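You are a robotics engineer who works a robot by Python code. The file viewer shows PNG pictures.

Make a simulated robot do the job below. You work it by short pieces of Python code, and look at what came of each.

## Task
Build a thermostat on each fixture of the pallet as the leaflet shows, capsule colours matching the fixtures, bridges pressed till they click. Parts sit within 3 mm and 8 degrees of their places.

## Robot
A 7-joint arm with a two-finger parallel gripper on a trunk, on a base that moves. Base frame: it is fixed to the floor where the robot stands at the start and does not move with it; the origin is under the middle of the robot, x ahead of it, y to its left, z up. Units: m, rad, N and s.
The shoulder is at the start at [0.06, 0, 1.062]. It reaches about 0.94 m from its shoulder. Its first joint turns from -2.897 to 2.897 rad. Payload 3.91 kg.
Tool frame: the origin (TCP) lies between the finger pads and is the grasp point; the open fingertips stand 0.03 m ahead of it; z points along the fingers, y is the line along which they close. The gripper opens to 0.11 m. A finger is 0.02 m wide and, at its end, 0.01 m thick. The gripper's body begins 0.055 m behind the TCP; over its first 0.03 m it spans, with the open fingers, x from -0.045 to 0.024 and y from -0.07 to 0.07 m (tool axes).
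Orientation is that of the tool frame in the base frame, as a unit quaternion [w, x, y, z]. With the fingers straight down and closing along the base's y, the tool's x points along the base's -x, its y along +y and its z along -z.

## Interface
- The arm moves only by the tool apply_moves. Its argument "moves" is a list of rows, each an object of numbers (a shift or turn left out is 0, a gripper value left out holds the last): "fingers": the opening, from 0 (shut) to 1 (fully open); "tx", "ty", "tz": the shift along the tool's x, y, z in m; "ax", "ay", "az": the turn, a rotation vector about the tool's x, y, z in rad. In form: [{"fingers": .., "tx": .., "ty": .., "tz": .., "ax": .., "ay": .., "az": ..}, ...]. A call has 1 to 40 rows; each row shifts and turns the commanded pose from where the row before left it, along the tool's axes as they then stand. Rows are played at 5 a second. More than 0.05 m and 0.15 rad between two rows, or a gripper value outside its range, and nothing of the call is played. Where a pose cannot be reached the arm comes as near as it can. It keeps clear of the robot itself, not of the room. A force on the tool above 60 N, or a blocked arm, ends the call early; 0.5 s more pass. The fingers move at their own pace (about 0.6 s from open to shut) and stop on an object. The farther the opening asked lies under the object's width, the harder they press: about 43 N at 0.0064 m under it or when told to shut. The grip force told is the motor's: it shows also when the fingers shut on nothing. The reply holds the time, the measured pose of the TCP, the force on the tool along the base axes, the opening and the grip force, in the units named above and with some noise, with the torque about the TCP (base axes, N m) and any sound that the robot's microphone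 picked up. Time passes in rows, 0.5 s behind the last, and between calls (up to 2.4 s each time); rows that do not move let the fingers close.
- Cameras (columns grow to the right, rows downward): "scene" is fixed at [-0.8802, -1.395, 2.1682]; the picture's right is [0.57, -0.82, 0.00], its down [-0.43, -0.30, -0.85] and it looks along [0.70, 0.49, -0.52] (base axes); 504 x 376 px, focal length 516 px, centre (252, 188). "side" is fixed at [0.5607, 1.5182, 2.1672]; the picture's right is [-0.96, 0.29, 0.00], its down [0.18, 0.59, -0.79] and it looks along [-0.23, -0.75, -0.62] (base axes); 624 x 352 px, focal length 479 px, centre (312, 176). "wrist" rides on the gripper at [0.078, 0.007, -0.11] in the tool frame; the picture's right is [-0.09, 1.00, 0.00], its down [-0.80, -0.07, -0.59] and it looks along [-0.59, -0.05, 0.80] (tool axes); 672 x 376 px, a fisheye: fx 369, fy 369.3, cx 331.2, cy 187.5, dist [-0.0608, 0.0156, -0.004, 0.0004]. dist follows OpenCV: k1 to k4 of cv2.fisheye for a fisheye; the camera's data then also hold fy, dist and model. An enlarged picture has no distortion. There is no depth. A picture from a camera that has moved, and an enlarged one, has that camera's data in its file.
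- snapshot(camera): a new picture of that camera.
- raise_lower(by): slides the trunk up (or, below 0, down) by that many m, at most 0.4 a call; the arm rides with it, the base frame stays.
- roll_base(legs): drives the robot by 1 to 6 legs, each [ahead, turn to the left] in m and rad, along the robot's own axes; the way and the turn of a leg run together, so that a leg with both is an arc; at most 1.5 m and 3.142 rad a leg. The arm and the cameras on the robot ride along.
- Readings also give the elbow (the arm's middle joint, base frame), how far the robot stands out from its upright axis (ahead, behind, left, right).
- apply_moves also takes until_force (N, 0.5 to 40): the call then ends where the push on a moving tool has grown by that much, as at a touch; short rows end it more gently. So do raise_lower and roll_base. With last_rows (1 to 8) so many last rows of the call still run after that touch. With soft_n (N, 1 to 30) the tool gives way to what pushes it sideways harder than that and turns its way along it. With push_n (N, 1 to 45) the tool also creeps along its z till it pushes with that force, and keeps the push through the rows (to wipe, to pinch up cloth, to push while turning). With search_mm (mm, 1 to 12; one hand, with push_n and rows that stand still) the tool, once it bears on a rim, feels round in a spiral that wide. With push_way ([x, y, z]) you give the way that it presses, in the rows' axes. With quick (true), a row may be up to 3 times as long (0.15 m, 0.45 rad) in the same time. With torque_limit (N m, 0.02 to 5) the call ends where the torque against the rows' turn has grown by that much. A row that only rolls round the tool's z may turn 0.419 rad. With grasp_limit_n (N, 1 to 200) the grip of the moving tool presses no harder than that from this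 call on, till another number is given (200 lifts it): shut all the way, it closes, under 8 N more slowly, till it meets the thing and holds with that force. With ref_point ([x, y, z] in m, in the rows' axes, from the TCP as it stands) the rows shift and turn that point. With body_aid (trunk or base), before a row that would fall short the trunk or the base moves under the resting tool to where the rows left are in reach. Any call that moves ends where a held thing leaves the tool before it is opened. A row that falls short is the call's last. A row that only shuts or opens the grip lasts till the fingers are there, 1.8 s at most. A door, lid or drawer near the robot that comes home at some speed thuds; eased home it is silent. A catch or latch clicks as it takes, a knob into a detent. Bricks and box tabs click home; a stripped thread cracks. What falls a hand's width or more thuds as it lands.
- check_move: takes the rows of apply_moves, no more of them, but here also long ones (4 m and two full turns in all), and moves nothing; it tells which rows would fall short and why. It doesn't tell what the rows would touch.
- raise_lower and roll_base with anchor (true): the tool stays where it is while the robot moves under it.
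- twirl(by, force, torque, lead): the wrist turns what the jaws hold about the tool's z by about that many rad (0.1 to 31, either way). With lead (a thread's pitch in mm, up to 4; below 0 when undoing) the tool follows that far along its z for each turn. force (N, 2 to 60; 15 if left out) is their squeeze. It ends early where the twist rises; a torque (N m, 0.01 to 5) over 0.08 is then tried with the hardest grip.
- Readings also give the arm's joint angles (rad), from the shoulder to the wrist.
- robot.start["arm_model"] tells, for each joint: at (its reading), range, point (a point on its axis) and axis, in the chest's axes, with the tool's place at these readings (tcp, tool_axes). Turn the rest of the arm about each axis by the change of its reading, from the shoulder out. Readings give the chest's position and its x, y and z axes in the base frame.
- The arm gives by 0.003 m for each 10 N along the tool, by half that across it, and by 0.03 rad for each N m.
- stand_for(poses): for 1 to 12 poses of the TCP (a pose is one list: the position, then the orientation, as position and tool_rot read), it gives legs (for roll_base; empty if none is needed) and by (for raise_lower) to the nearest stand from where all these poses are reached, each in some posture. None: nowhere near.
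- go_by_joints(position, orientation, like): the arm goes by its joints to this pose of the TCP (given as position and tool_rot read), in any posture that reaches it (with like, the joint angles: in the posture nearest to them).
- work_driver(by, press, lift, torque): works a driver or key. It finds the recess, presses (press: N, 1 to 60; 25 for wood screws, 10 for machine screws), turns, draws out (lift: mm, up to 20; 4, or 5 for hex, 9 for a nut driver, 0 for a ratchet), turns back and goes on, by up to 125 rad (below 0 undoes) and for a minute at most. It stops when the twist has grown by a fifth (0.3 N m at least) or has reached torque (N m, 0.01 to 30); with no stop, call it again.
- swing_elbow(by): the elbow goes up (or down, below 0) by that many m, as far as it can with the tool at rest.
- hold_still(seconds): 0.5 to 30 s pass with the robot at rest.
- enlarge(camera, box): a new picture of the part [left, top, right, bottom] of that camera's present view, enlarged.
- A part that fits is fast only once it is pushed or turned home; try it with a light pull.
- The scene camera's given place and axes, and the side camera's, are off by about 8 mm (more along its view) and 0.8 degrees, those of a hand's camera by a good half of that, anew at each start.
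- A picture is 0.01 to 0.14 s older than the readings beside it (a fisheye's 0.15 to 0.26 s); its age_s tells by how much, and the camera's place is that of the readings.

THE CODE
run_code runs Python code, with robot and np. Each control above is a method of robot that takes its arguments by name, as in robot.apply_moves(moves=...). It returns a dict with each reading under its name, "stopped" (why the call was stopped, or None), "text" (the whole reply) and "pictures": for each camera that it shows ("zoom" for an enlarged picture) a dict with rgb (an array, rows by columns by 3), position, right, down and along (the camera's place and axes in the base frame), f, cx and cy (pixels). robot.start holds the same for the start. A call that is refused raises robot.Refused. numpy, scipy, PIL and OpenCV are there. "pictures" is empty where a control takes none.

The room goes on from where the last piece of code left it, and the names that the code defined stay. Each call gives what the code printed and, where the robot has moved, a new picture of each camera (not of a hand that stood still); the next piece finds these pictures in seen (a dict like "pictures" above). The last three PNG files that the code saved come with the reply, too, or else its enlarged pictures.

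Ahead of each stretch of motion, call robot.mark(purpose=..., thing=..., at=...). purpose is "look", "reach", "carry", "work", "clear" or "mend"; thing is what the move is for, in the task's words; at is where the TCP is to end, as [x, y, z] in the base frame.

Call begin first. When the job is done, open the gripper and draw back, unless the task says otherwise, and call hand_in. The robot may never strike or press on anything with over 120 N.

Request:
begin()

```text
The code runs in /workdir/runs/start0.
t: 0.0
position: [0.1585, -0.294, 1.1545]
tool_rot: [0.001, 0.001, 1.0, 0.0]
wrist_force: [0.0, 0.3, 0.1]
moment: [-0.01, 0.01, 0.0]
gripper_width: 0.11
finger_force: 0.0
joint angles: [0.239, -0.302, -0.817, 2.101, -0.23, 1.258, -0.96]
elbow: [-0.0318, -0.0047, 1.4323]
trunk travel left (down, up): [-0.507, 0.103]
robot x, y, heading: [-0.0013, -0.0027, -0.001]
stands out: [0.25, 0.25, 0.258, 0.363]
chest position: [0.0004, 0.001, 1.0636]
chest axes: [[1.0, 0.0, 0.0], [0.0, 1.0, 0.0], [0.0, 0.0, 1.0]]
at 0 s; pictures: scene, wrist, side
```

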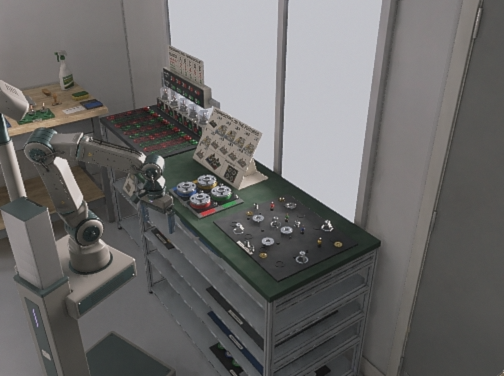

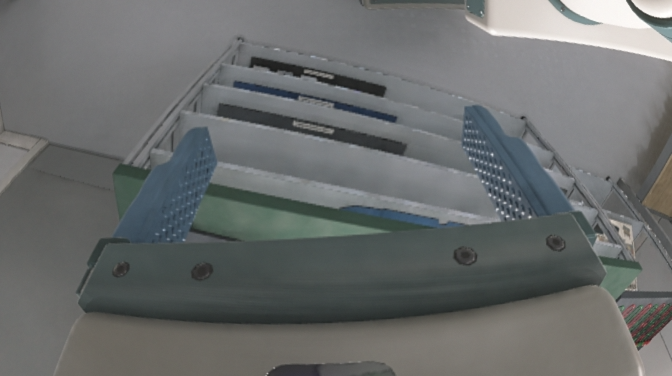

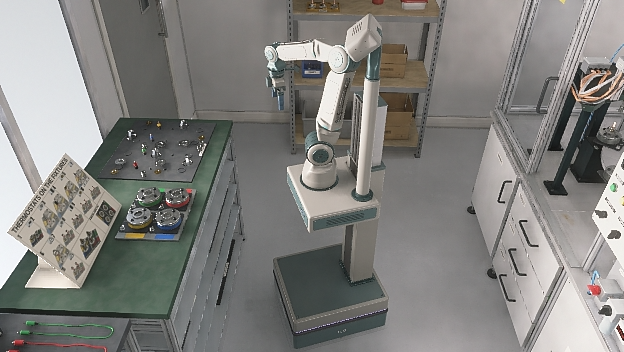

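```python
from PIL import Image
import cv2, json
print(robot.start.keys())
print(robot.start['arm_model'])
for k,v in robot.start['pictures'].items():
    print(k,{a:b for a,b in v.items() if a!='rgb'})
def save(rgb,name): Image.fromarray(np.asarray(rgb).astype(np.uint8)).save(name)
r=robot.enlarge(camera='scene',box=[185,100,275,195]); print(r['text']); z=r['pictures']['zoom']; print(z['rgb'].shape); save(z['rgb'],'a.png')
r=robot.enlarge(camera='side',box=[0,145,130,295]); z=r['pictures']['zoom']; save(z['rgb'],'b.png')
r=robot.enlarge(camera='side',box=[90,110,230,190]); z=r['pictures']['zoom']; save(z['rgb'],'c.png')
```

```text
dict_keys(['stopped', 'text', 't', 'position', 'tool_rot', 'wrist_force', 'moment', 'gripper_width', 'finger_force', 'joint angles', 'elbow', 'trunk travel left (down, up)', 'robot x, y, heading', 'stands out', 'chest position', 'chest axes', 'pictures', 'arm_model'])
{'at': [0.23876, -0.30229, -0.81647, 2.10173, -0.23003, 1.25821, -0.96011], 'range': [[-2.86234, 2.86234], [-1.46608, 2.05949], [-2.56563, 2.56563], [0.03491, 2.56563], [-2.86234, 2.86234], [-2.00713, 2.00713], [-3.00197, 3.00197]], 'point': [[0.06, 0.0, -0.1599], [0.06, 0.0, 0.0001], [0.0271, 0.008, 0.1089], [-0.0324, -0.0059, 0.3705], [0.0281, -0.1074, 0.3711], [0.158, -0.2929, 0.2979], [0.158, -0.2929, 0.2279]], 'axis': [[0.0, 0.0, -1.0], [0.2365, 0.9716, 0.0], [-0.2893, 0.0704, 0.9547], [0.8379, 0.5009, 0.2169], [0.5456, -0.7796, -0.3075], [0.8193, 0.5734, 0.0], [0.0001, 0.0, -1.0]], 'slides': [False, False, False, False, False, False, False], 'tcp': [0.158, -0.2929, 0.0929], 'tool_axes': [[-1.0, 0.0, -0.0001], [0.0, 1.0, 0.0], [0.0001, 0.0, -1.0]]}
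scene {'position': array([-0.8802, -1.395 ,  2.1682]), 'right': array([ 0.572 , -0.8203,  0.    ]), 'down': array([-0.4259, -0.297 , -0.8546]), 'along': array([ 0.701 ,  0.4888, -0.5193]), 'f': 516.5, 'cx': 252.0, 'cy': 188.0, 'age_s': 0.069}
wrist {'position': array([ 0.0815, -0.2873,  1.2656]), 'right': array([ 8.89e-02,  9.96e-01, -2.00e-04]), 'down': array([ 0.8012, -0.0714,  0.5941]), 'along': array([ 0.5918, -0.053 , -0.8044]), 'f': 369.0, 'cx': 331.2, 'cy': 187.5, 'fy': 369.3, 'dist': array([-0.0608,  0.0156, -0.004 ,  0.0004]), 'model': 'fisheye', 'age_s': 0.248}
side {'position': array([0.5607, 1.5182, 2.1672]), 'right': array([-0.956 ,  0.2935,  0.    ]), 'down': array([ 0.181 ,  0.5895, -0.7872]), 'along': array([-0.2311, -0.7526, -0.6167]), 'f': 479.1, 'cx': 312.0, 'cy': 176.0, 'age_s': 0.075}
3.96 times; it has an f, cx and cy of its own
(376, 504, 3)
at 0 s; pictures: a.png, b.png, c.png
```

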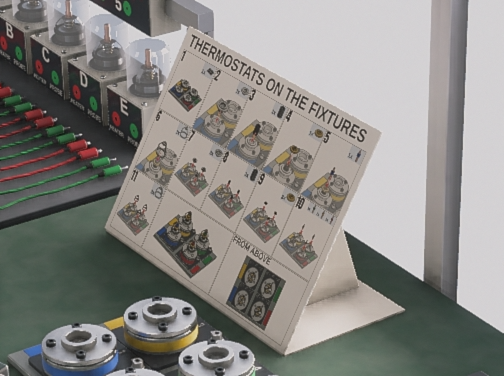

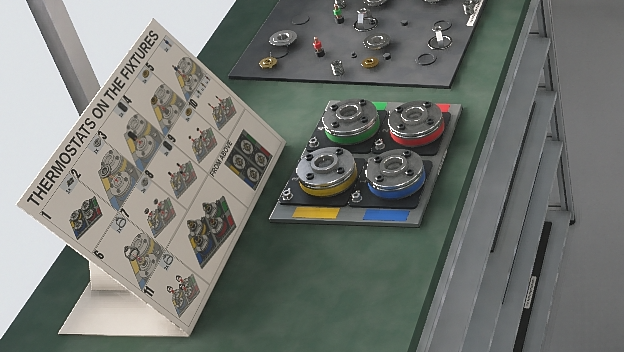

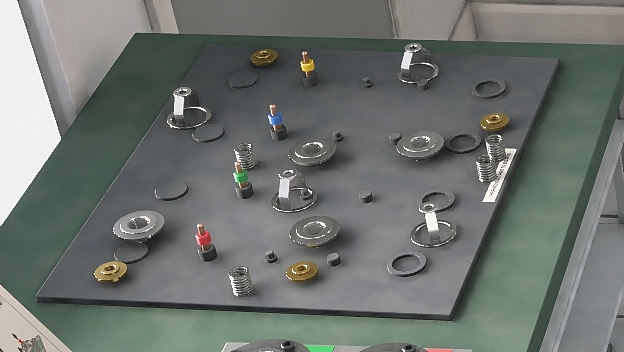

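```python
def zoom(cam,box,name=None,up=1):
    r=robot.enlarge(camera=cam,box=box); z=r['pictures']['zoom']
    if name:
        im=Image.fromarray(z['rgb'])
        if up!=1: im=im.resize((int(im.width*up),int(im.height*up)),Image.LANCZOS)
        im.save(name)
    return z
z=zoom('scene',[190,105,274,168],'a.png',2.5)
z=zoom('scene',[190,128,274,191],'b.png',2.5)
z=zoom('side',[0,150,104,209],'c.png',2)
print(z['f'])
```

```text
2858.6
at 0 s; pictures: a.png, b.png, c.png
```

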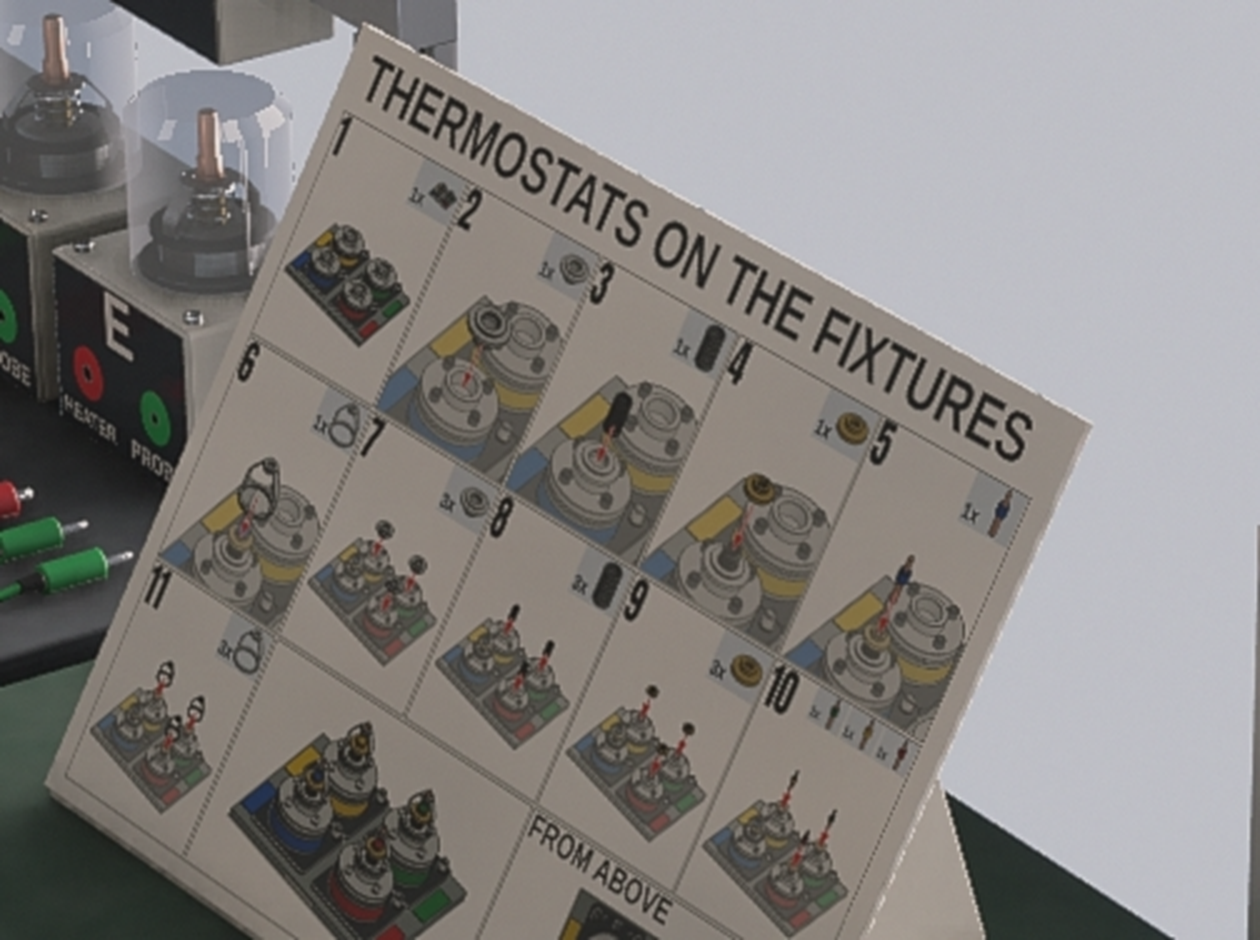

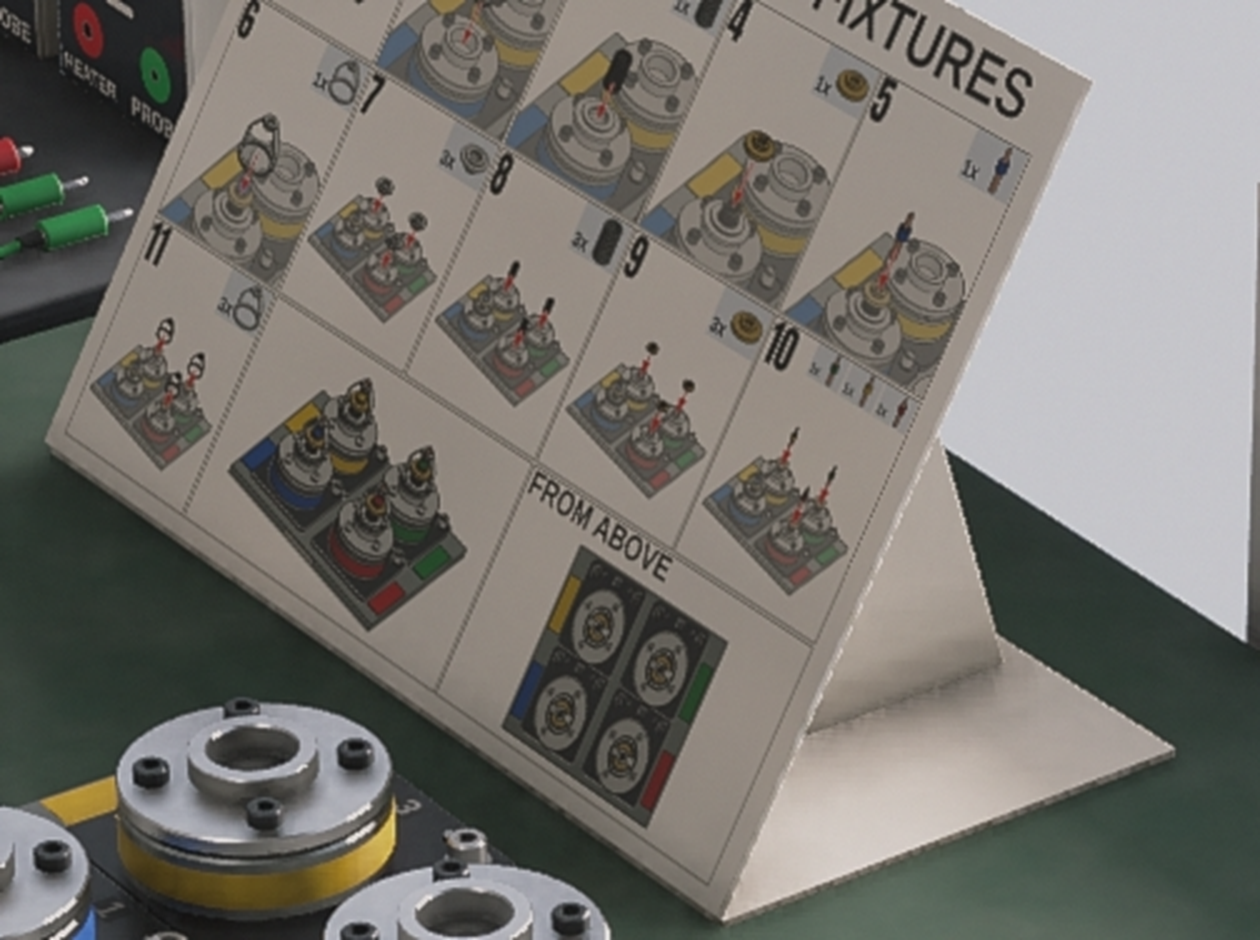

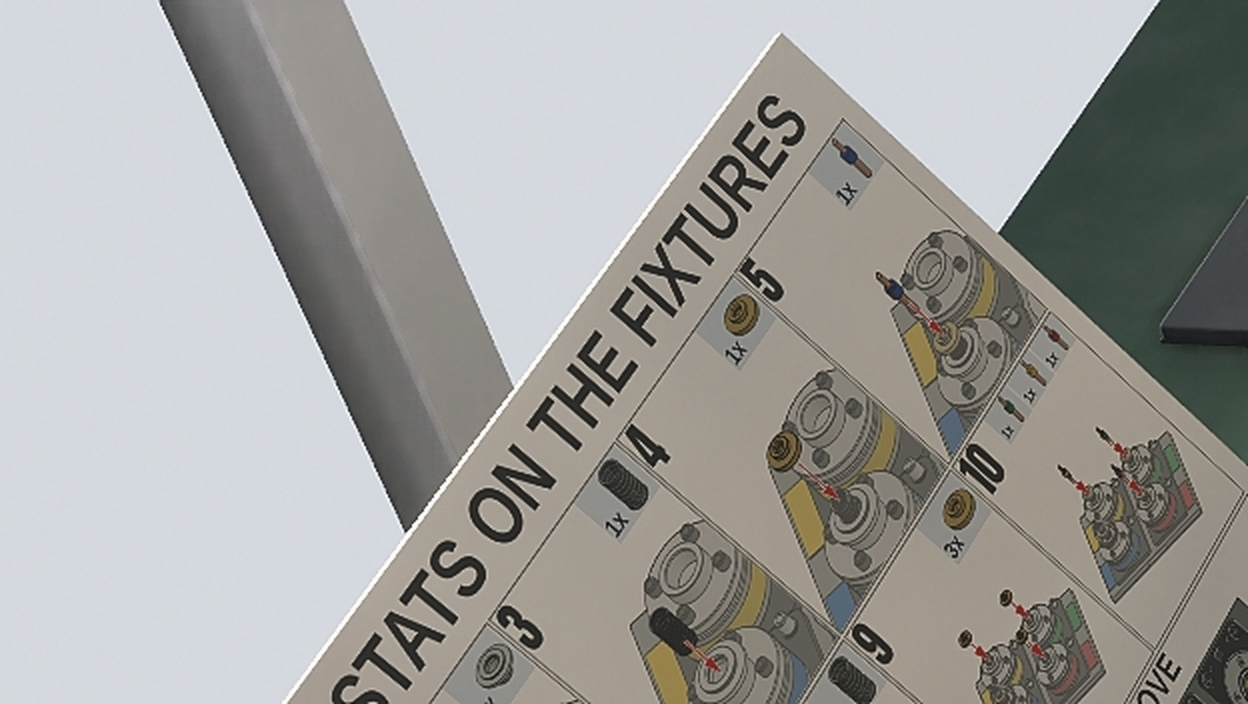

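```python
def mosaic(cam,box,S=6,n=1):
    # returns image at scale S of region box, pixel (u,v)-> ((u-box0)*S,(v-box1)*S)
    W,H={'scene':(504,376),'side':(624,352),'wrist':(672,376)}[cam]
    base=robot.start['pictures'][cam]
    tw,th=W/6.,H/6.
    out=np.zeros((int((box[3]-box[1])*S),int((box[2]-box[0])*S),3),np.float32); wt=np.zeros(out.shape[:2],np.float32)
    xs=np.arange(box[0]-2,box[2],tw*0.8); ys=np.arange(box[1]-2,box[3],th*0.8)
    uu,vv=np.meshgrid(box[0]+(np.arange(out.shape[1])+.5)/S,box[1]+(np.arange(out.shape[0])+.5)/S)
    D=((uu-base['cx'])/base['f'])[...,None]*base['right']+((vv-base['cy'])/base['f'])[...,None]*base['down']+base['along']
    for x in xs:
        for y in ys:
            x0=min(max(x,0),W-tw); y0=min(max(y,0),H-th)
            for k in range(n):
                z=zoom(cam,[x0,y0,x0+tw,y0+th])
                a=D@z['along']
                mx=(z['cx']+z['f']*(D@z['right'])/a-.5).astype(np.float32); my=(z['cy']+z['f']*(D@z['down'])/a-.5).astype(np.float32)
                im=cv2.remap(z['rgb'].astype(np.float32),mx,my,cv2.INTER_CUBIC)
                w=np.clip(np.minimum(np.minimum(mx,W-1-mx),np.minimum(my,H-1-my))-1,0,40)
                out+=im*w[...,None]; wt+=w
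    return np.clip(out/np.maximum(wt,1e-6)[...,None],0,255).astype(np.uint8)
z=zoom('side',[0,150,104,209]); print({a:b for a,b in z.items() if a!='rgb'})
ml=mosaic('side',[0,150,130,295],8,2); save(ml,'a.png')
mp=mosaic('side',[108,180,204,246],12,2); save(mp,'b.png')
mm=mosaic('side',[92,114,222,186],10,2); save(mm,'c.png')
```

```text
{'position': array([0.5607, 1.5182, 2.1672]), 'right': array([-0.956 ,  0.2935,  0.    ]), 'down': array([ 0.181 ,  0.5895, -0.7872]), 'along': array([-0.2311, -0.7526, -0.6167]), 'f': 2858.6, 'cx': 1861.4, 'cy': 155.1, 'age_s': 0.075}
at 0 s; pictures: a.png, b.png, c.png
```

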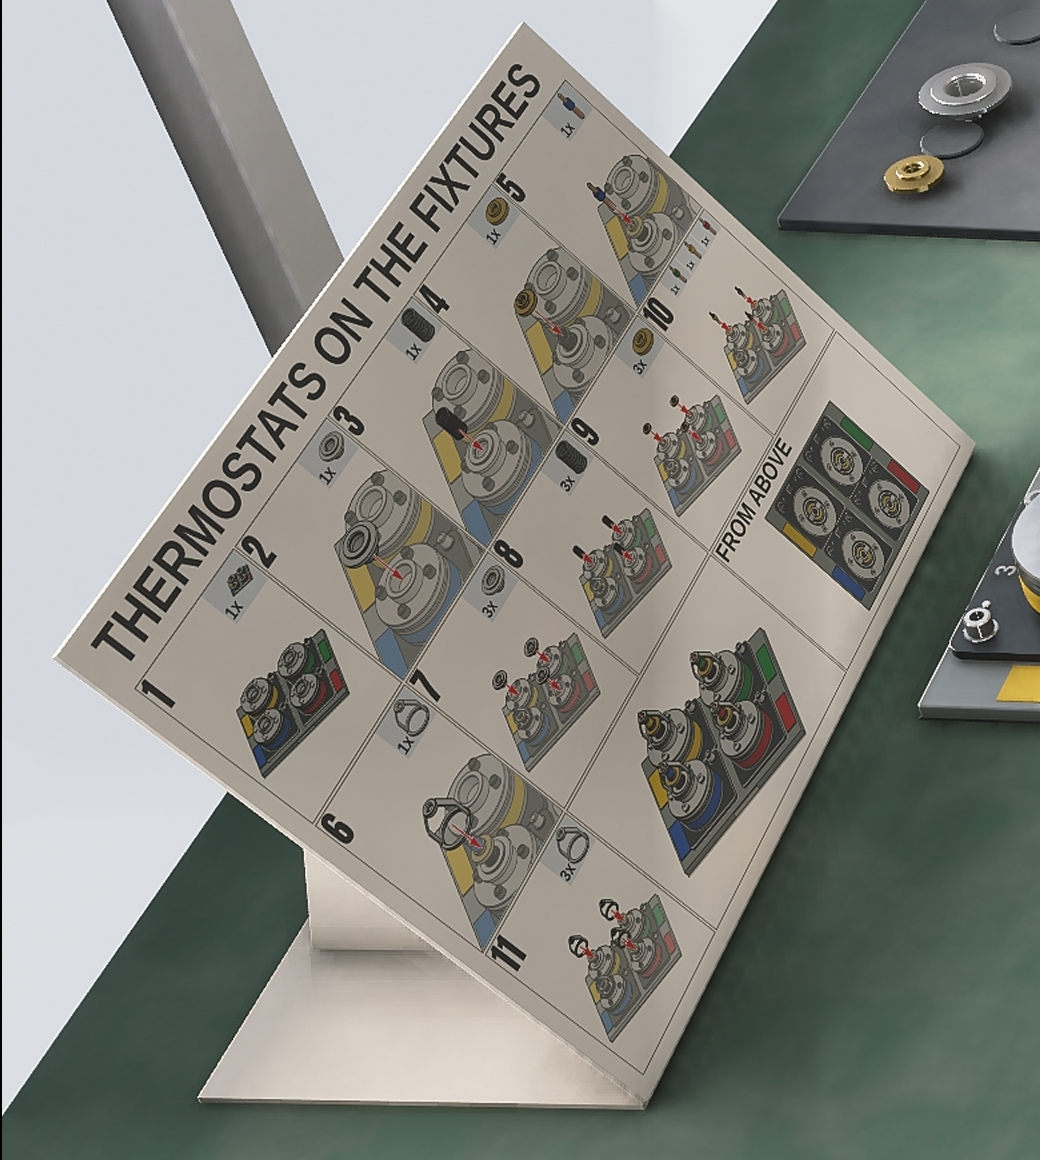

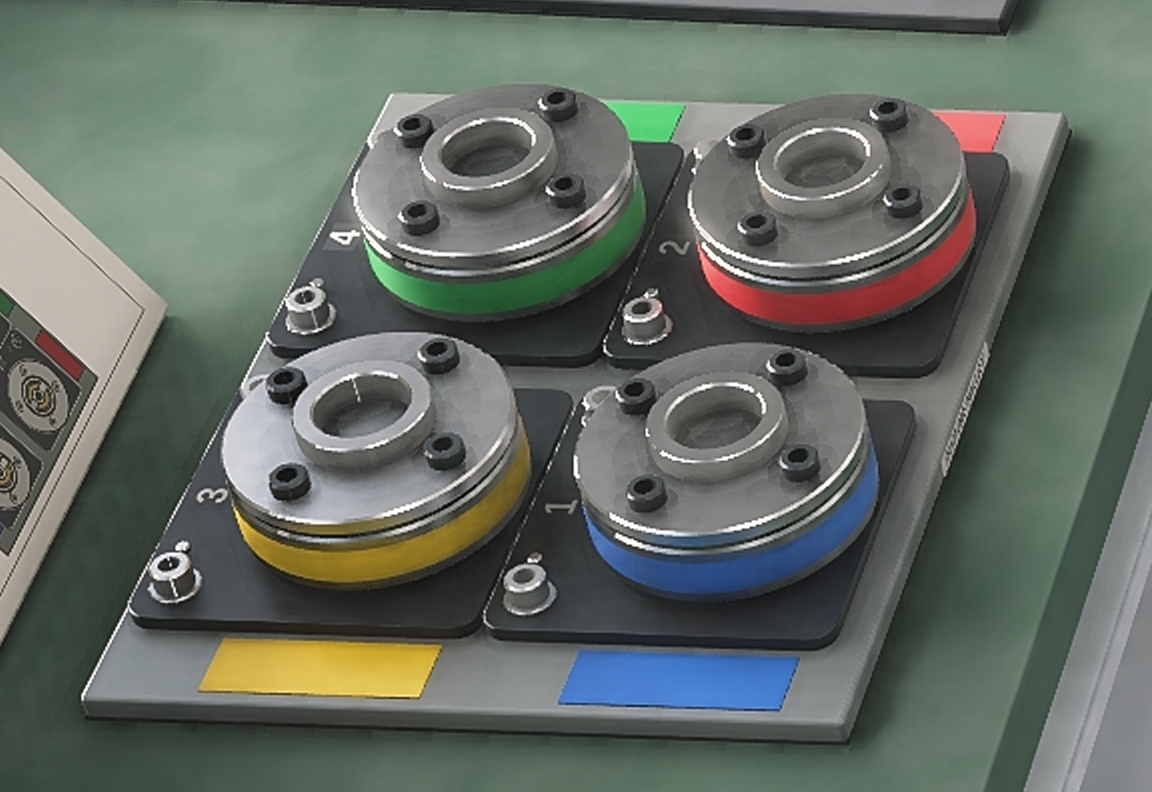

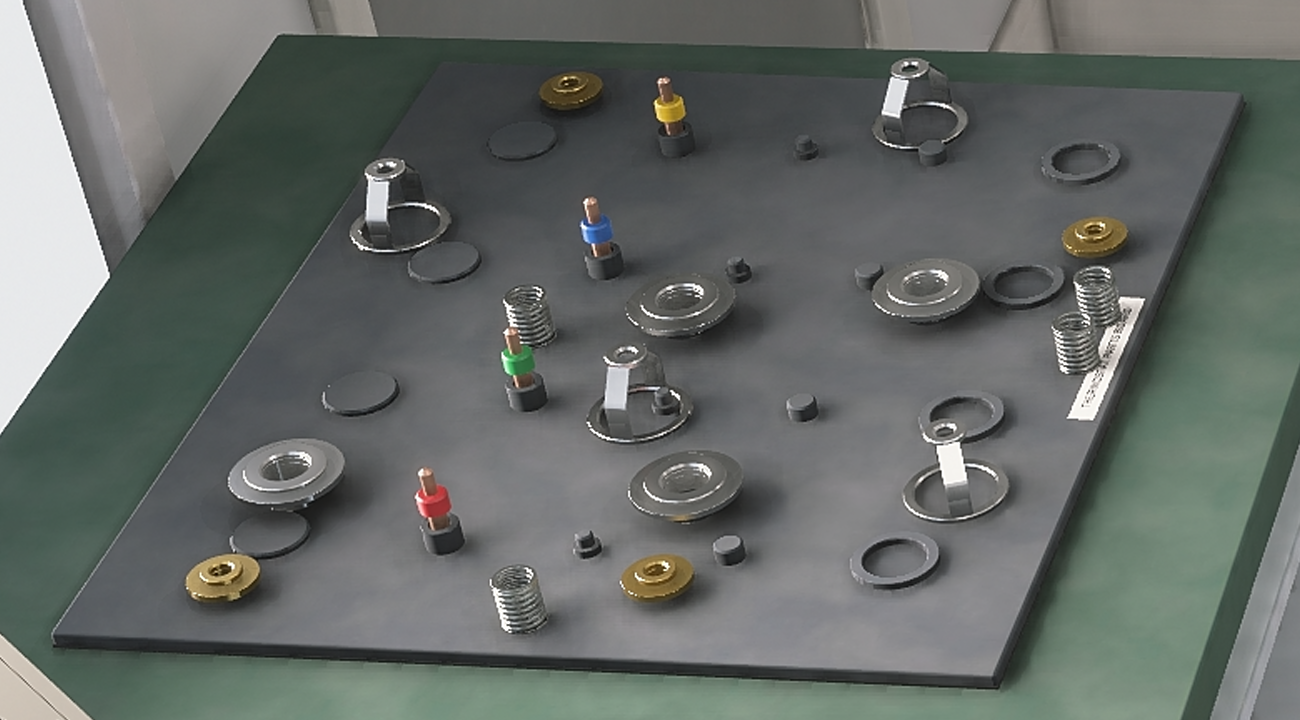

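```python
src=np.float32([[55,657],[524,22],[975,443],[648,1100]]); dst=np.float32([[0,0],[1600,0],[1600,1200],[0,1200]])
L1=cv2.warpPerspective(ml,cv2.getPerspectiveTransform(src,dst),(1600,1200),flags=cv2.INTER_CUBIC); save(np.clip(L1*1.3,0,255),'a.png')
ms=mosaic('scene',[188,102,272,192],10,3)
src=np.float32([[(190+362/15-188)*10,(105+24/15-102)*10],[(190+1092/15-188)*10,(105+425/15-102)*10],[(190+722/15-188)*10,(128+920/15-102)*10],[(190+46/15-188)*10,(128+447/15-102)*10]])
L2=cv2.warpPerspective(ms,cv2.getPerspectiveTransform(src,dst),(1600,1200),flags=cv2.INTER_CUBIC); save(np.clip(L2*1.5,0,255),'b.png')
mm2=mosaic('scene',[210,190,358,284],9,2); save(mm2,'c.png')
```

```text
at 0 s; pictures: a.png, b.png, c.png
```

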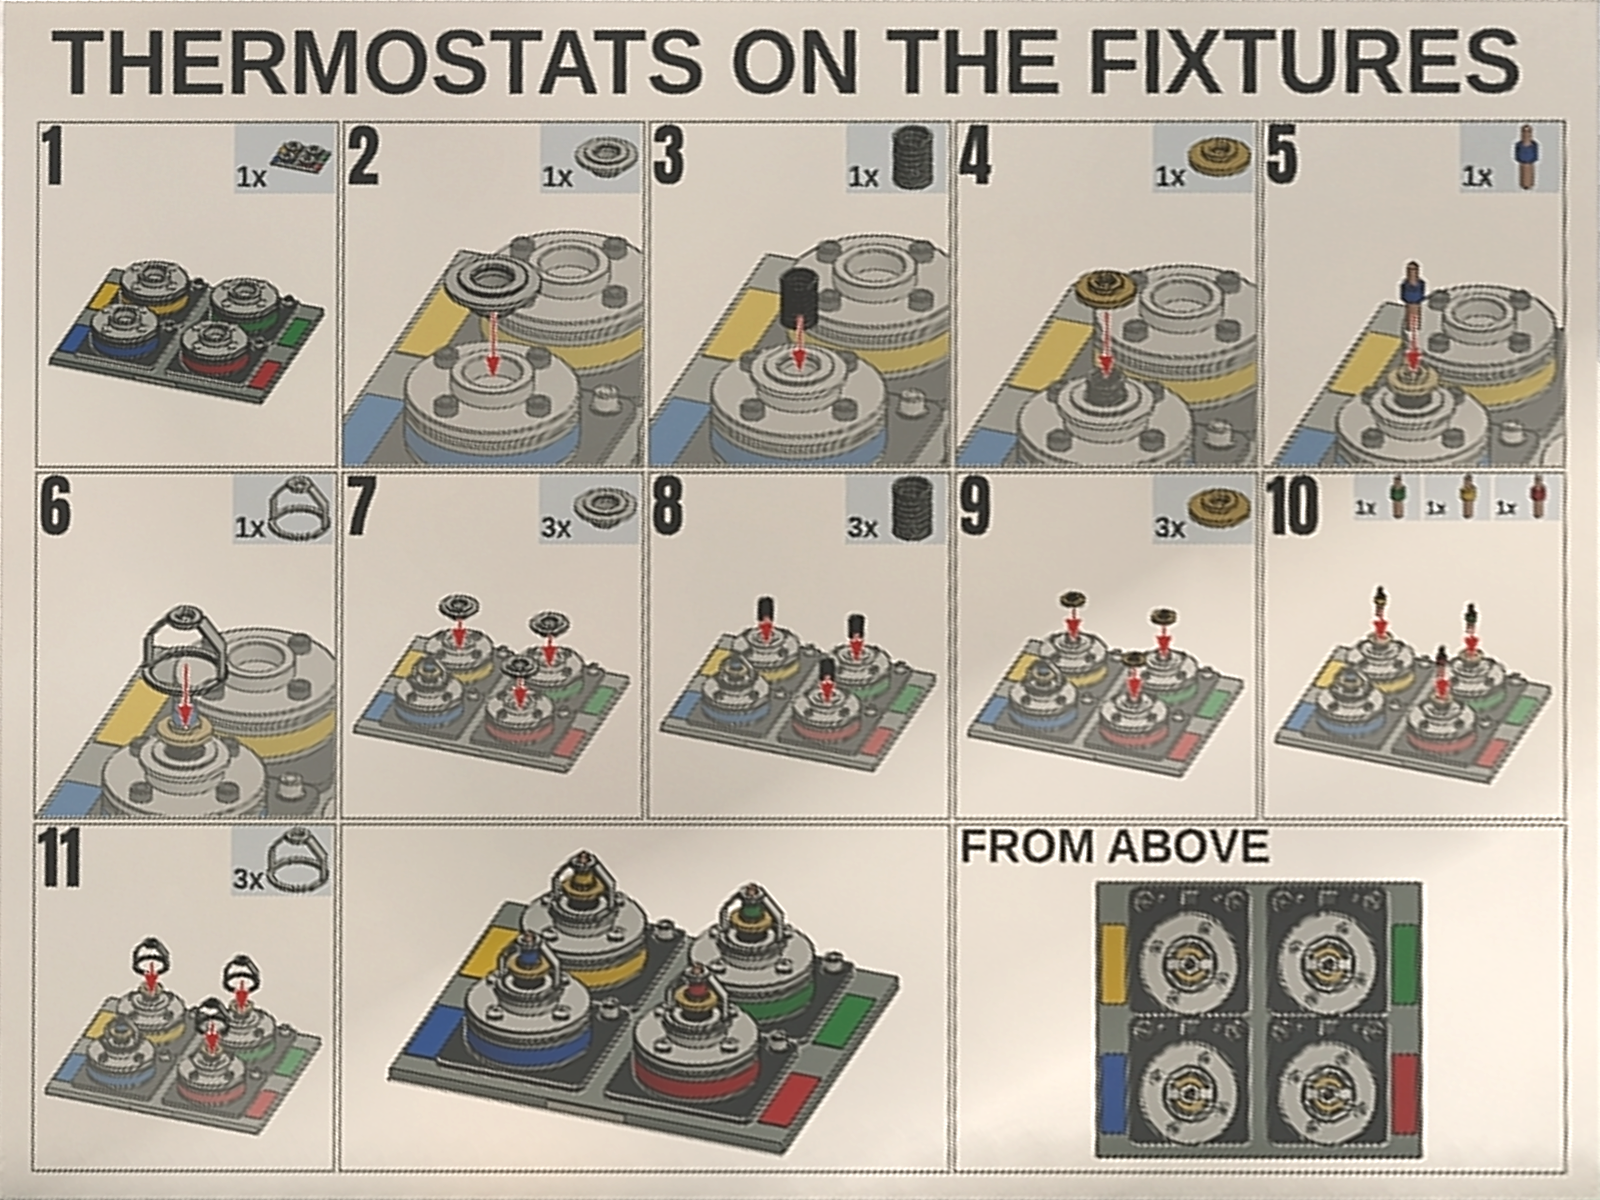

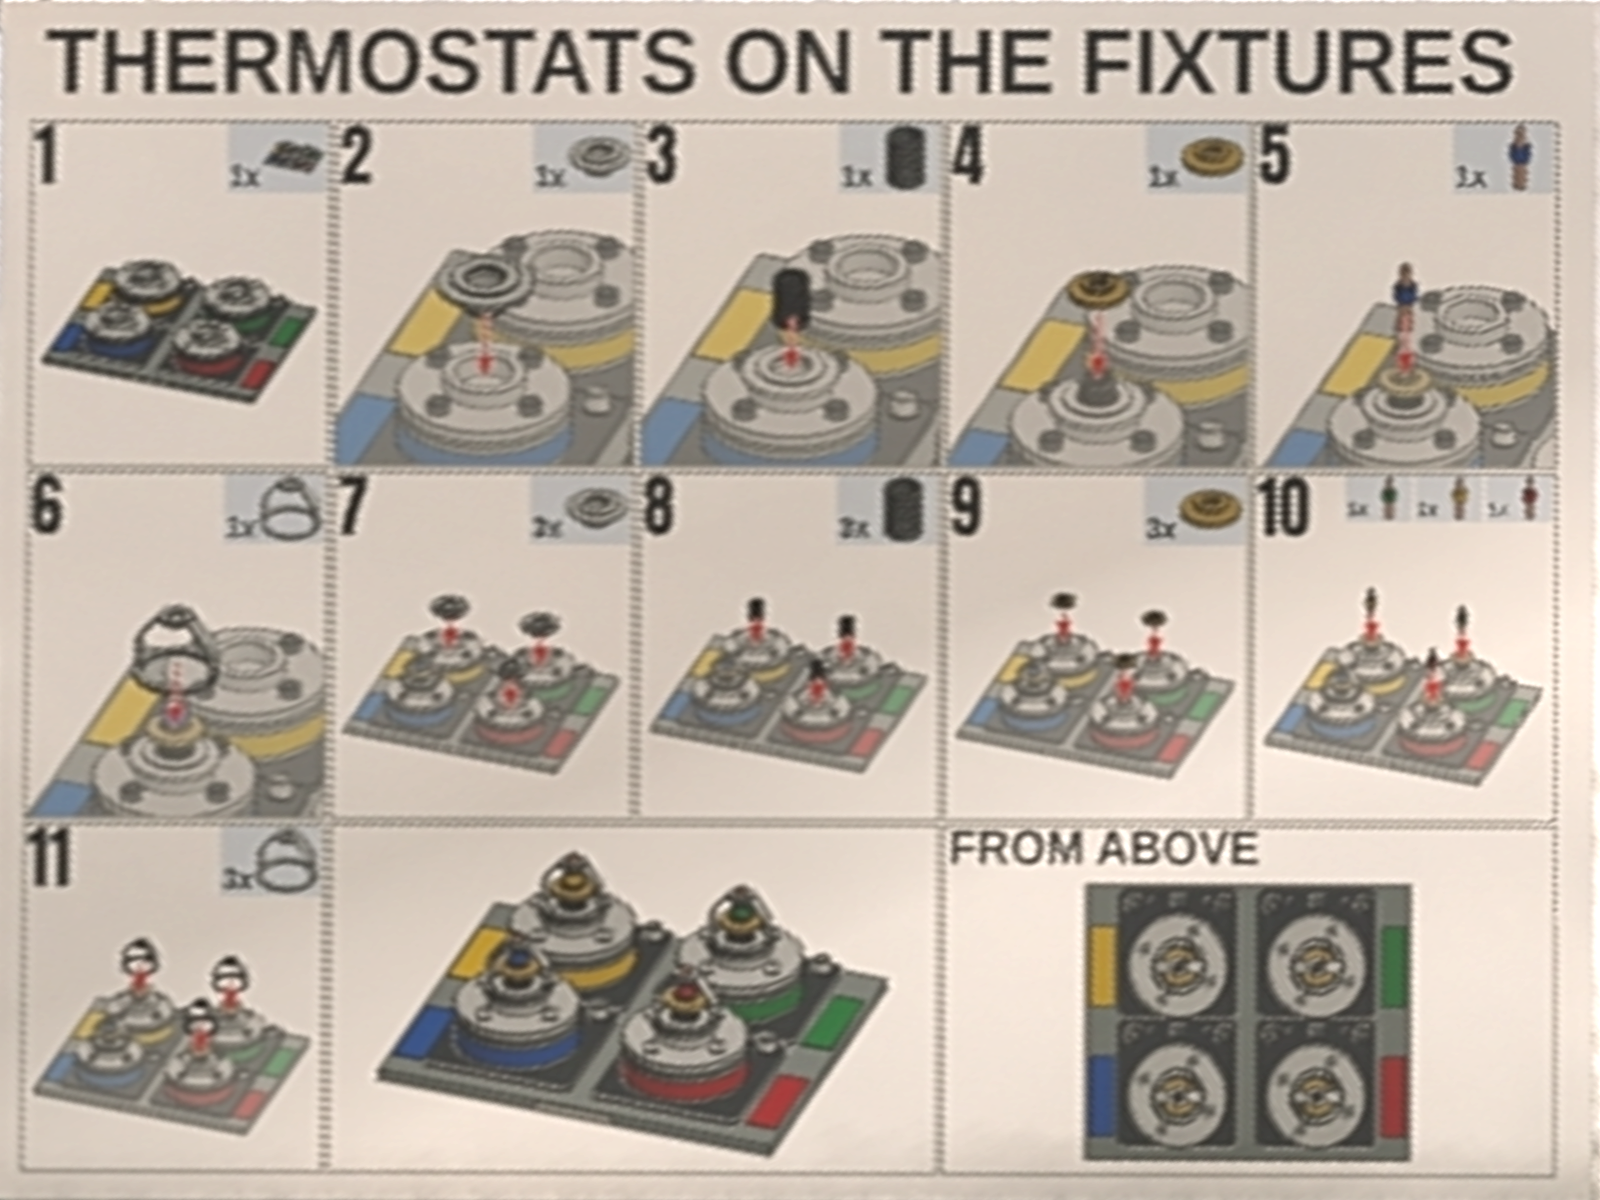

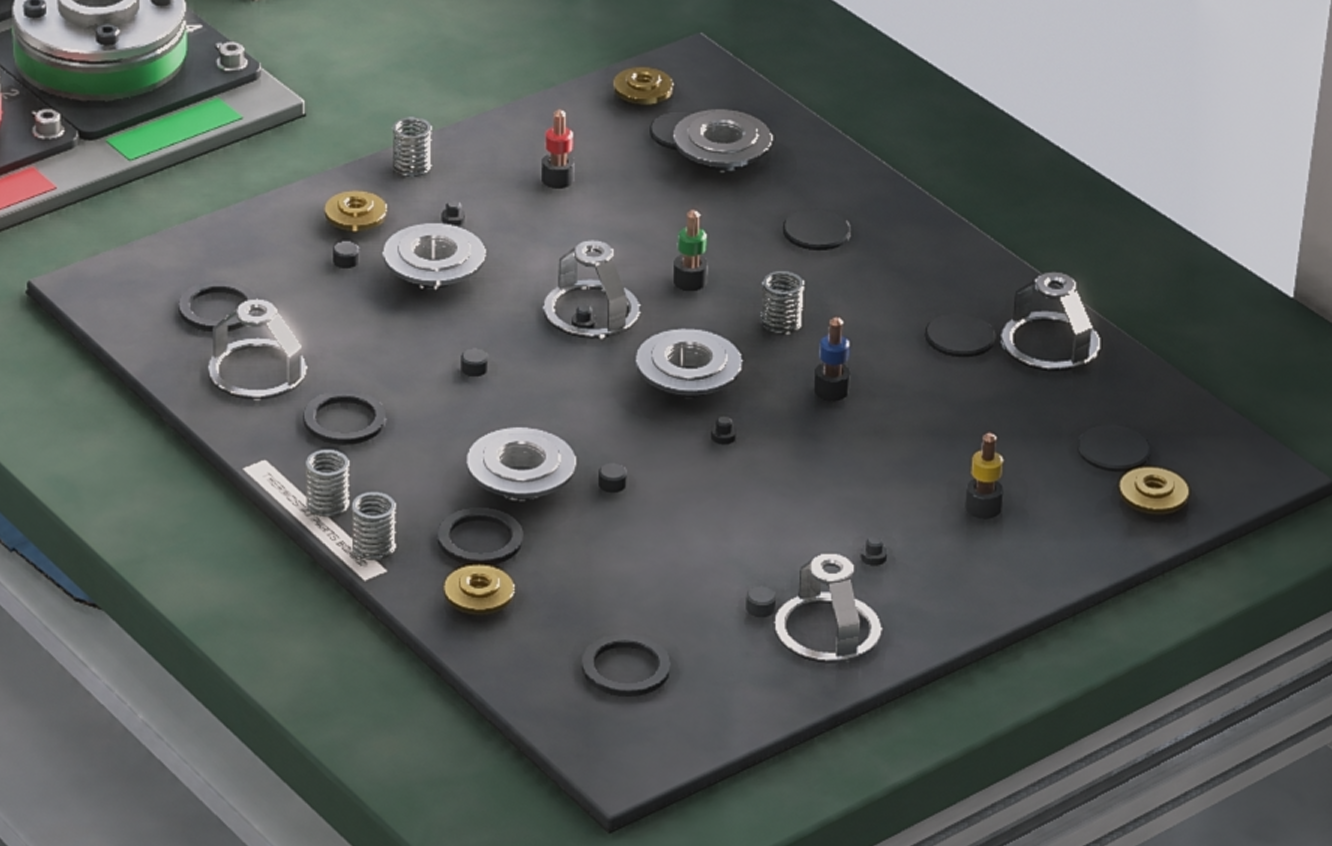

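```python
from scipy.spatial.transform import Rotation as Rot
from scipy.optimize import least_squares
np.set_printoptions(precision=4,suppress=True,linewidth=160)
C0={k:robot.start['pictures'][k] for k in ('scene','side')}
def ray(c,u,v):
    d=c['along']+c['right']*(u-c['cx'])/c['f']+c['down']*(v-c['cy'])/c['f']; return d/np.linalg.norm(d)
def tri(rays):
    A=np.zeros((3,3));b=np.zeros(3)
    for o,d in rays:
        M=np.eye(3)-np.outer(d,d);A+=M;b+=M@o
    p=np.linalg.solve(A,b); return p,[np.linalg.norm(np.cross(p-o,d)) for o,d in rays]
sd=lambda u,v:(92+u/10,114+v/10); sc=lambda u,v:(210+u/9,190+v/9)
LM={'m++':((53,636),(702,33)),'m-+':((998,676),(27,284)),'m--':((1243,94),(610,820)),
'red':((426,470),(559,112)),'green':((512,330),(694,212)),'blue':((590,199),(836,320)),'yellow':((663,79),(989,436)),
'B1':((220,570),(643,78)),'B2':((656,568),(355,202)),'B3':((1095,228),(479,579)),'B4':((570,82),(1155,481)),
'S1':((286,464),(723,130)),'S2':((686,476),(435,246)),'S3':((680,295),(689,353)),'S4':((926,281),(521,453)),
'P1':((514,577),(412,126)),'P2':((526,295),(783,281)),'P3':((1073,323),(328,460)),'P4':((1094,276),(374,502)),
'R1':((944,429),(256,309)),'R2':((625,353),(594,250)),'R3':((385,167),(1056,283)),'R4':((910,67),(832,567))}
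OBS={k:{'side':sd(*a),'scene':sc(*b)} for k,(a,b) in LM.items()}
for k,o in OBS.items():
    p,e=tri([(C0[c]['position'],ray(C0[c],*o[c])) for c in o]); print(k,p,np.round(e,4))
mp2=mosaic('scene',[165,168,249,222],14,3); save(mp2,'a.png')
mh1=mosaic('scene',[120,160,190,240],12,2); save(mh1,'b.png')
mh2=mosaic('side',[255,55,305,120],14,2); save(mh2,'c.png')
```

```text
m++ [ 0.9671 -0.3299  0.8574] [0.0137 0.0137]
m-+ [ 0.5733 -0.1824  0.8579] [0.0129 0.0129]
m-- [ 0.4043 -0.6289  0.8586] [0.0117 0.0117]
red [ 0.8002 -0.3459  0.9009] [0.0136 0.0136]
green [ 0.7614 -0.4491  0.9008] [0.0128 0.0128]
blue [ 0.7222 -0.5518  0.9011] [0.0131 0.0131]
yellow [ 0.6833 -0.6544  0.9009] [0.0129 0.0129]
B1 [ 0.8938 -0.3387  0.8707] [0.0144 0.0144]
B2 [ 0.7096 -0.2841  0.8718] [0.0136 0.0136]
B3 [ 0.4924 -0.5034  0.8725] [0.0119 0.0119]
B4 [ 0.732  -0.7161  0.8716] [0.0126 0.0126]
S1 [ 0.8654 -0.404   0.8772] [0.0138 0.0138]
S2 [ 0.693  -0.3433  0.8773] [0.013 0.013]
S3 [ 0.6879 -0.4927  0.8775] [0.0129 0.0129]
S4 [ 0.5751 -0.4713  0.8779] [0.0123 0.0123]
P1 [ 0.768  -0.2782  0.8841] [0.0134 0.0134]
P2 [ 0.7569 -0.5031  0.8842] [0.013 0.013]
P3 [ 0.5125 -0.4067  0.8842] [0.0119 0.0119]
P4 [ 0.4983 -0.4424  0.8849] [0.012 0.012]
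R1 [ 0.5776 -0.3193  0.8962] [0.0128 0.0128]
R2 [ 0.7127 -0.4228  0.8955] [0.0131 0.0131]
R3 [ 0.8171 -0.6186  0.8954] [0.0135 0.0135]
R4 [ 0.5649 -0.6409  0.8954] [0.0123 0.0123]
at 0 s; pictures: a.png, b.png, c.png
```

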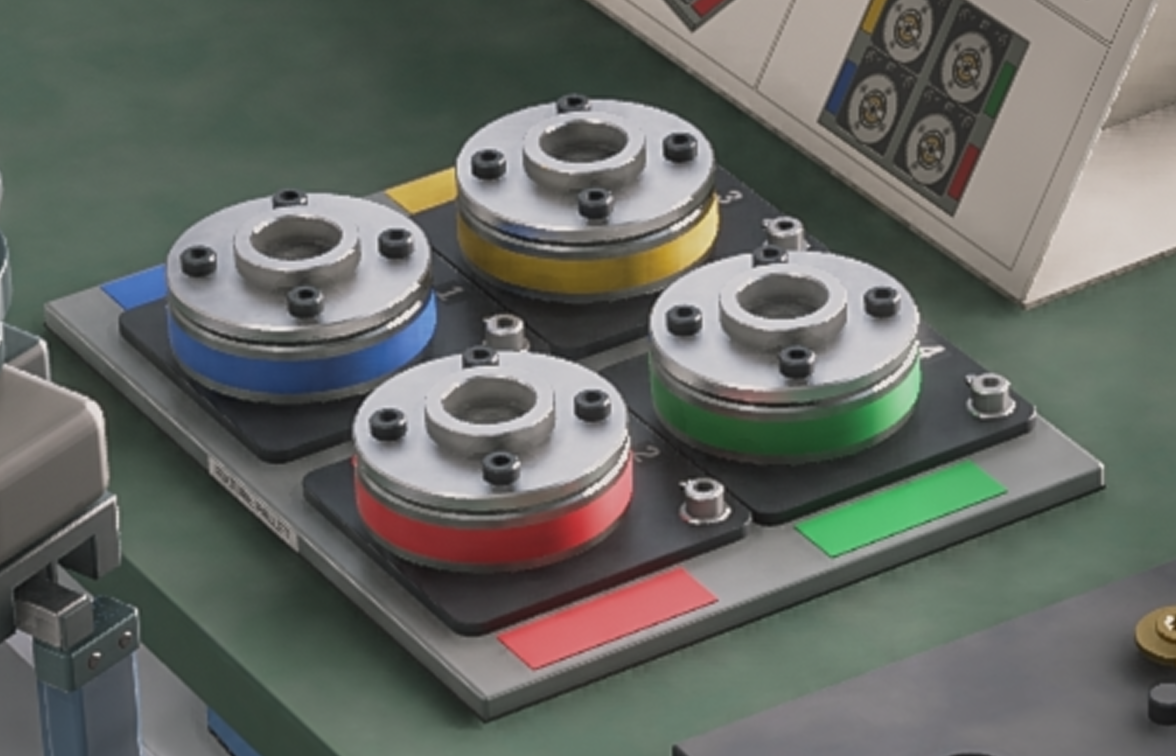

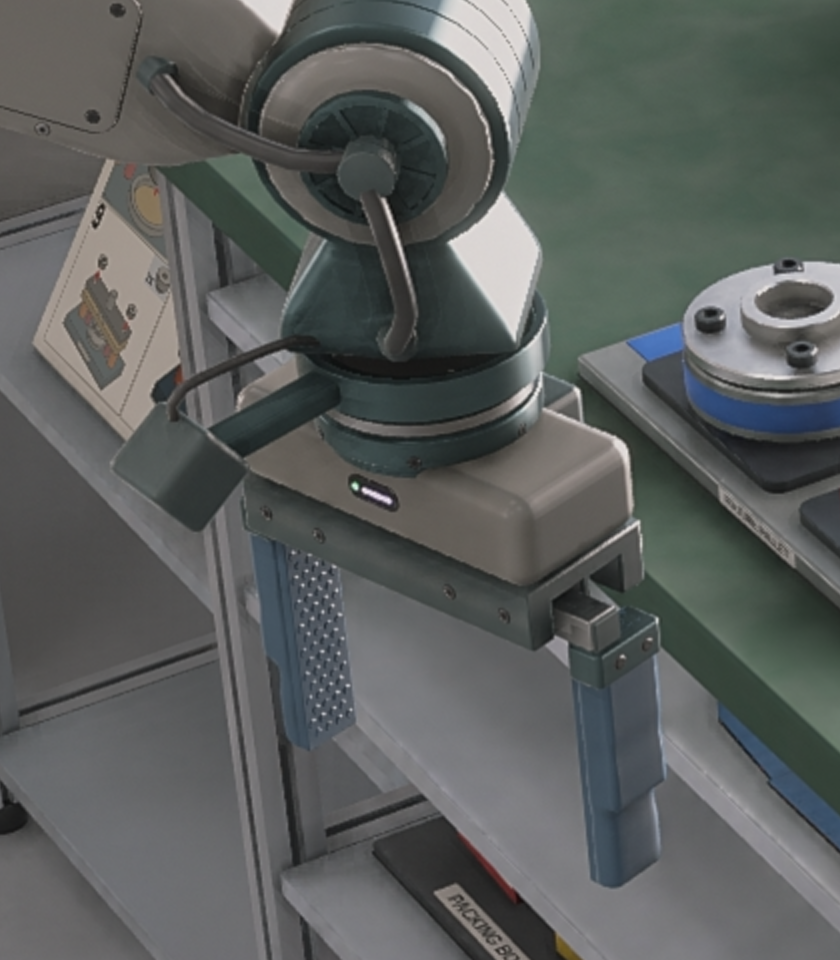

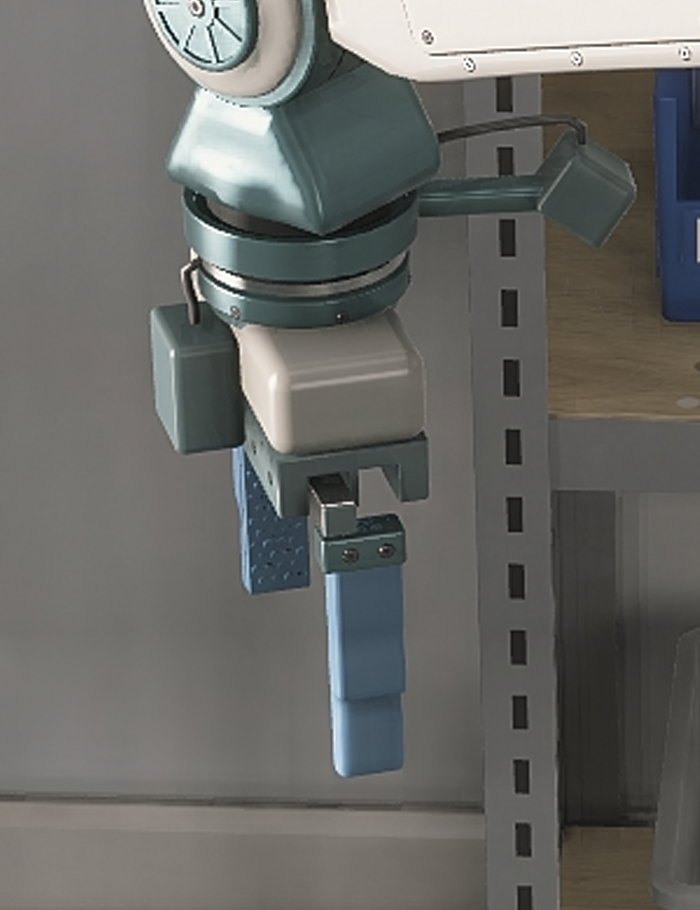

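```python
sd2=lambda u,v:(108+u/12,180+v/12); sc2=lambda u,v:(165+u/14,168+v/14)
LM2={'Fb':((716,417),(297,238)),'Fy':((362,407),(584,141)),'Fg':((488,149),(783,297)),'Fr':((822,160),(490,400)),
'p-+':((848,724),(46,303)),'p--':((1068,114),(487,700)),'p+-':((391,93),(1102,465))}
for k,(a,b) in LM2.items(): OBS[k]={'side':sd2(*a),'scene':sc2(*b)}
P0={}
for k,o in OBS.items():
    P0[k],e=tri([(C0[c]['position'],ray(C0[c],*o[c])) for c in o])
    if k in LM2: print(k,P0[k],np.round(e,4))
for i in range(4):
    r=robot.snapshot(camera='wrist'); print({k:v for k,v in r.items() if k!='pictures'}, r['pictures']['wrist']['position'],r['pictures']['wrist']['along'])
d=P0['m++']-P0['m-+']; print(np.degrees(np.arctan2(d[1],d[0])),np.linalg.norm(d))
d=P0['p+-']-P0['p--']; print(np.degrees(np.arctan2(d[1],d[0])),np.linalg.norm(d))
d=P0['p-+']-P0['p--']; print(np.degrees(np.arctan2(d[1],d[0])),np.linalg.norm(d))
print({k:v for k,v in robot.start.items() if k not in('pictures','arm_model','text')})
save(mosaic('side',[120,100,420,352],4,1),'a.png')
```

```text
Fb [0.682  0.0643 0.9093] [0.0133 0.0133]
Fy [0.7901 0.0271 0.9091] [0.0136 0.0136]
Fg [ 0.747  -0.0939  0.9093] [0.0135 0.0135]
Fr [ 0.6395 -0.0559  0.9093] [0.013 0.013]
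p-+ [0.6575 0.1628 0.8601] [0.0125 0.0125]
p-- [ 0.5579 -0.1191  0.8602] [0.0125 0.0125]
p+- [ 0.7859 -0.1978  0.8606] [0.0142 0.0142]
{'stopped': None, 'text': 'taken', 'taken': ''} [ 0.0815 -0.2873  1.2656] [ 0.5918 -0.053  -0.8044]
{'stopped': None, 'text': 'taken', 'taken': ''} [ 0.0815 -0.2873  1.2656] [ 0.5918 -0.053  -0.8044]
{'stopped': None, 'text': 'taken', 'taken': ''} [ 0.0815 -0.2873  1.2656] [ 0.5918 -0.053  -0.8044]
{'stopped': None, 'text': 'taken', 'taken': ''} [ 0.0815 -0.2873  1.2656] [ 0.5918 -0.053  -0.8044]
-20.527461453902127 0.4205157839216657
-19.03175505831412 0.2411592391761527
70.55755349618913 0.29901704805926216
{'stopped': None, 't': 0.0, 'position': [0.1585, -0.294, 1.1545], 'tool_rot': [0.001, 0.001, 1.0, 0.0], 'wrist_force': [0.0, 0.3, 0.1], 'moment': [-0.01, 0.01, 0.0], 'gripper_width': 0.11, 'finger_force': 0.0, 'joint angles': [0.239, -0.302, -0.817, 2.101, -0.23, 1.258, -0.96], 'elbow': [-0.0318, -0.0047, 1.4323], 'trunk travel left (down, up)': [-0.507, 0.103], 'robot x, y, heading': [-0.0013, -0.0027, -0.001], 'stands out': [0.25, 0.25, 0.258, 0.363], 'chest position': [0.0004, 0.001, 1.0636], 'chest axes': [[1.0, 0.0, 0.0], [0.0, 1.0, 0.0], [0.0, 0.0, 1.0]]}
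at 0 s; pictures: a.png
```

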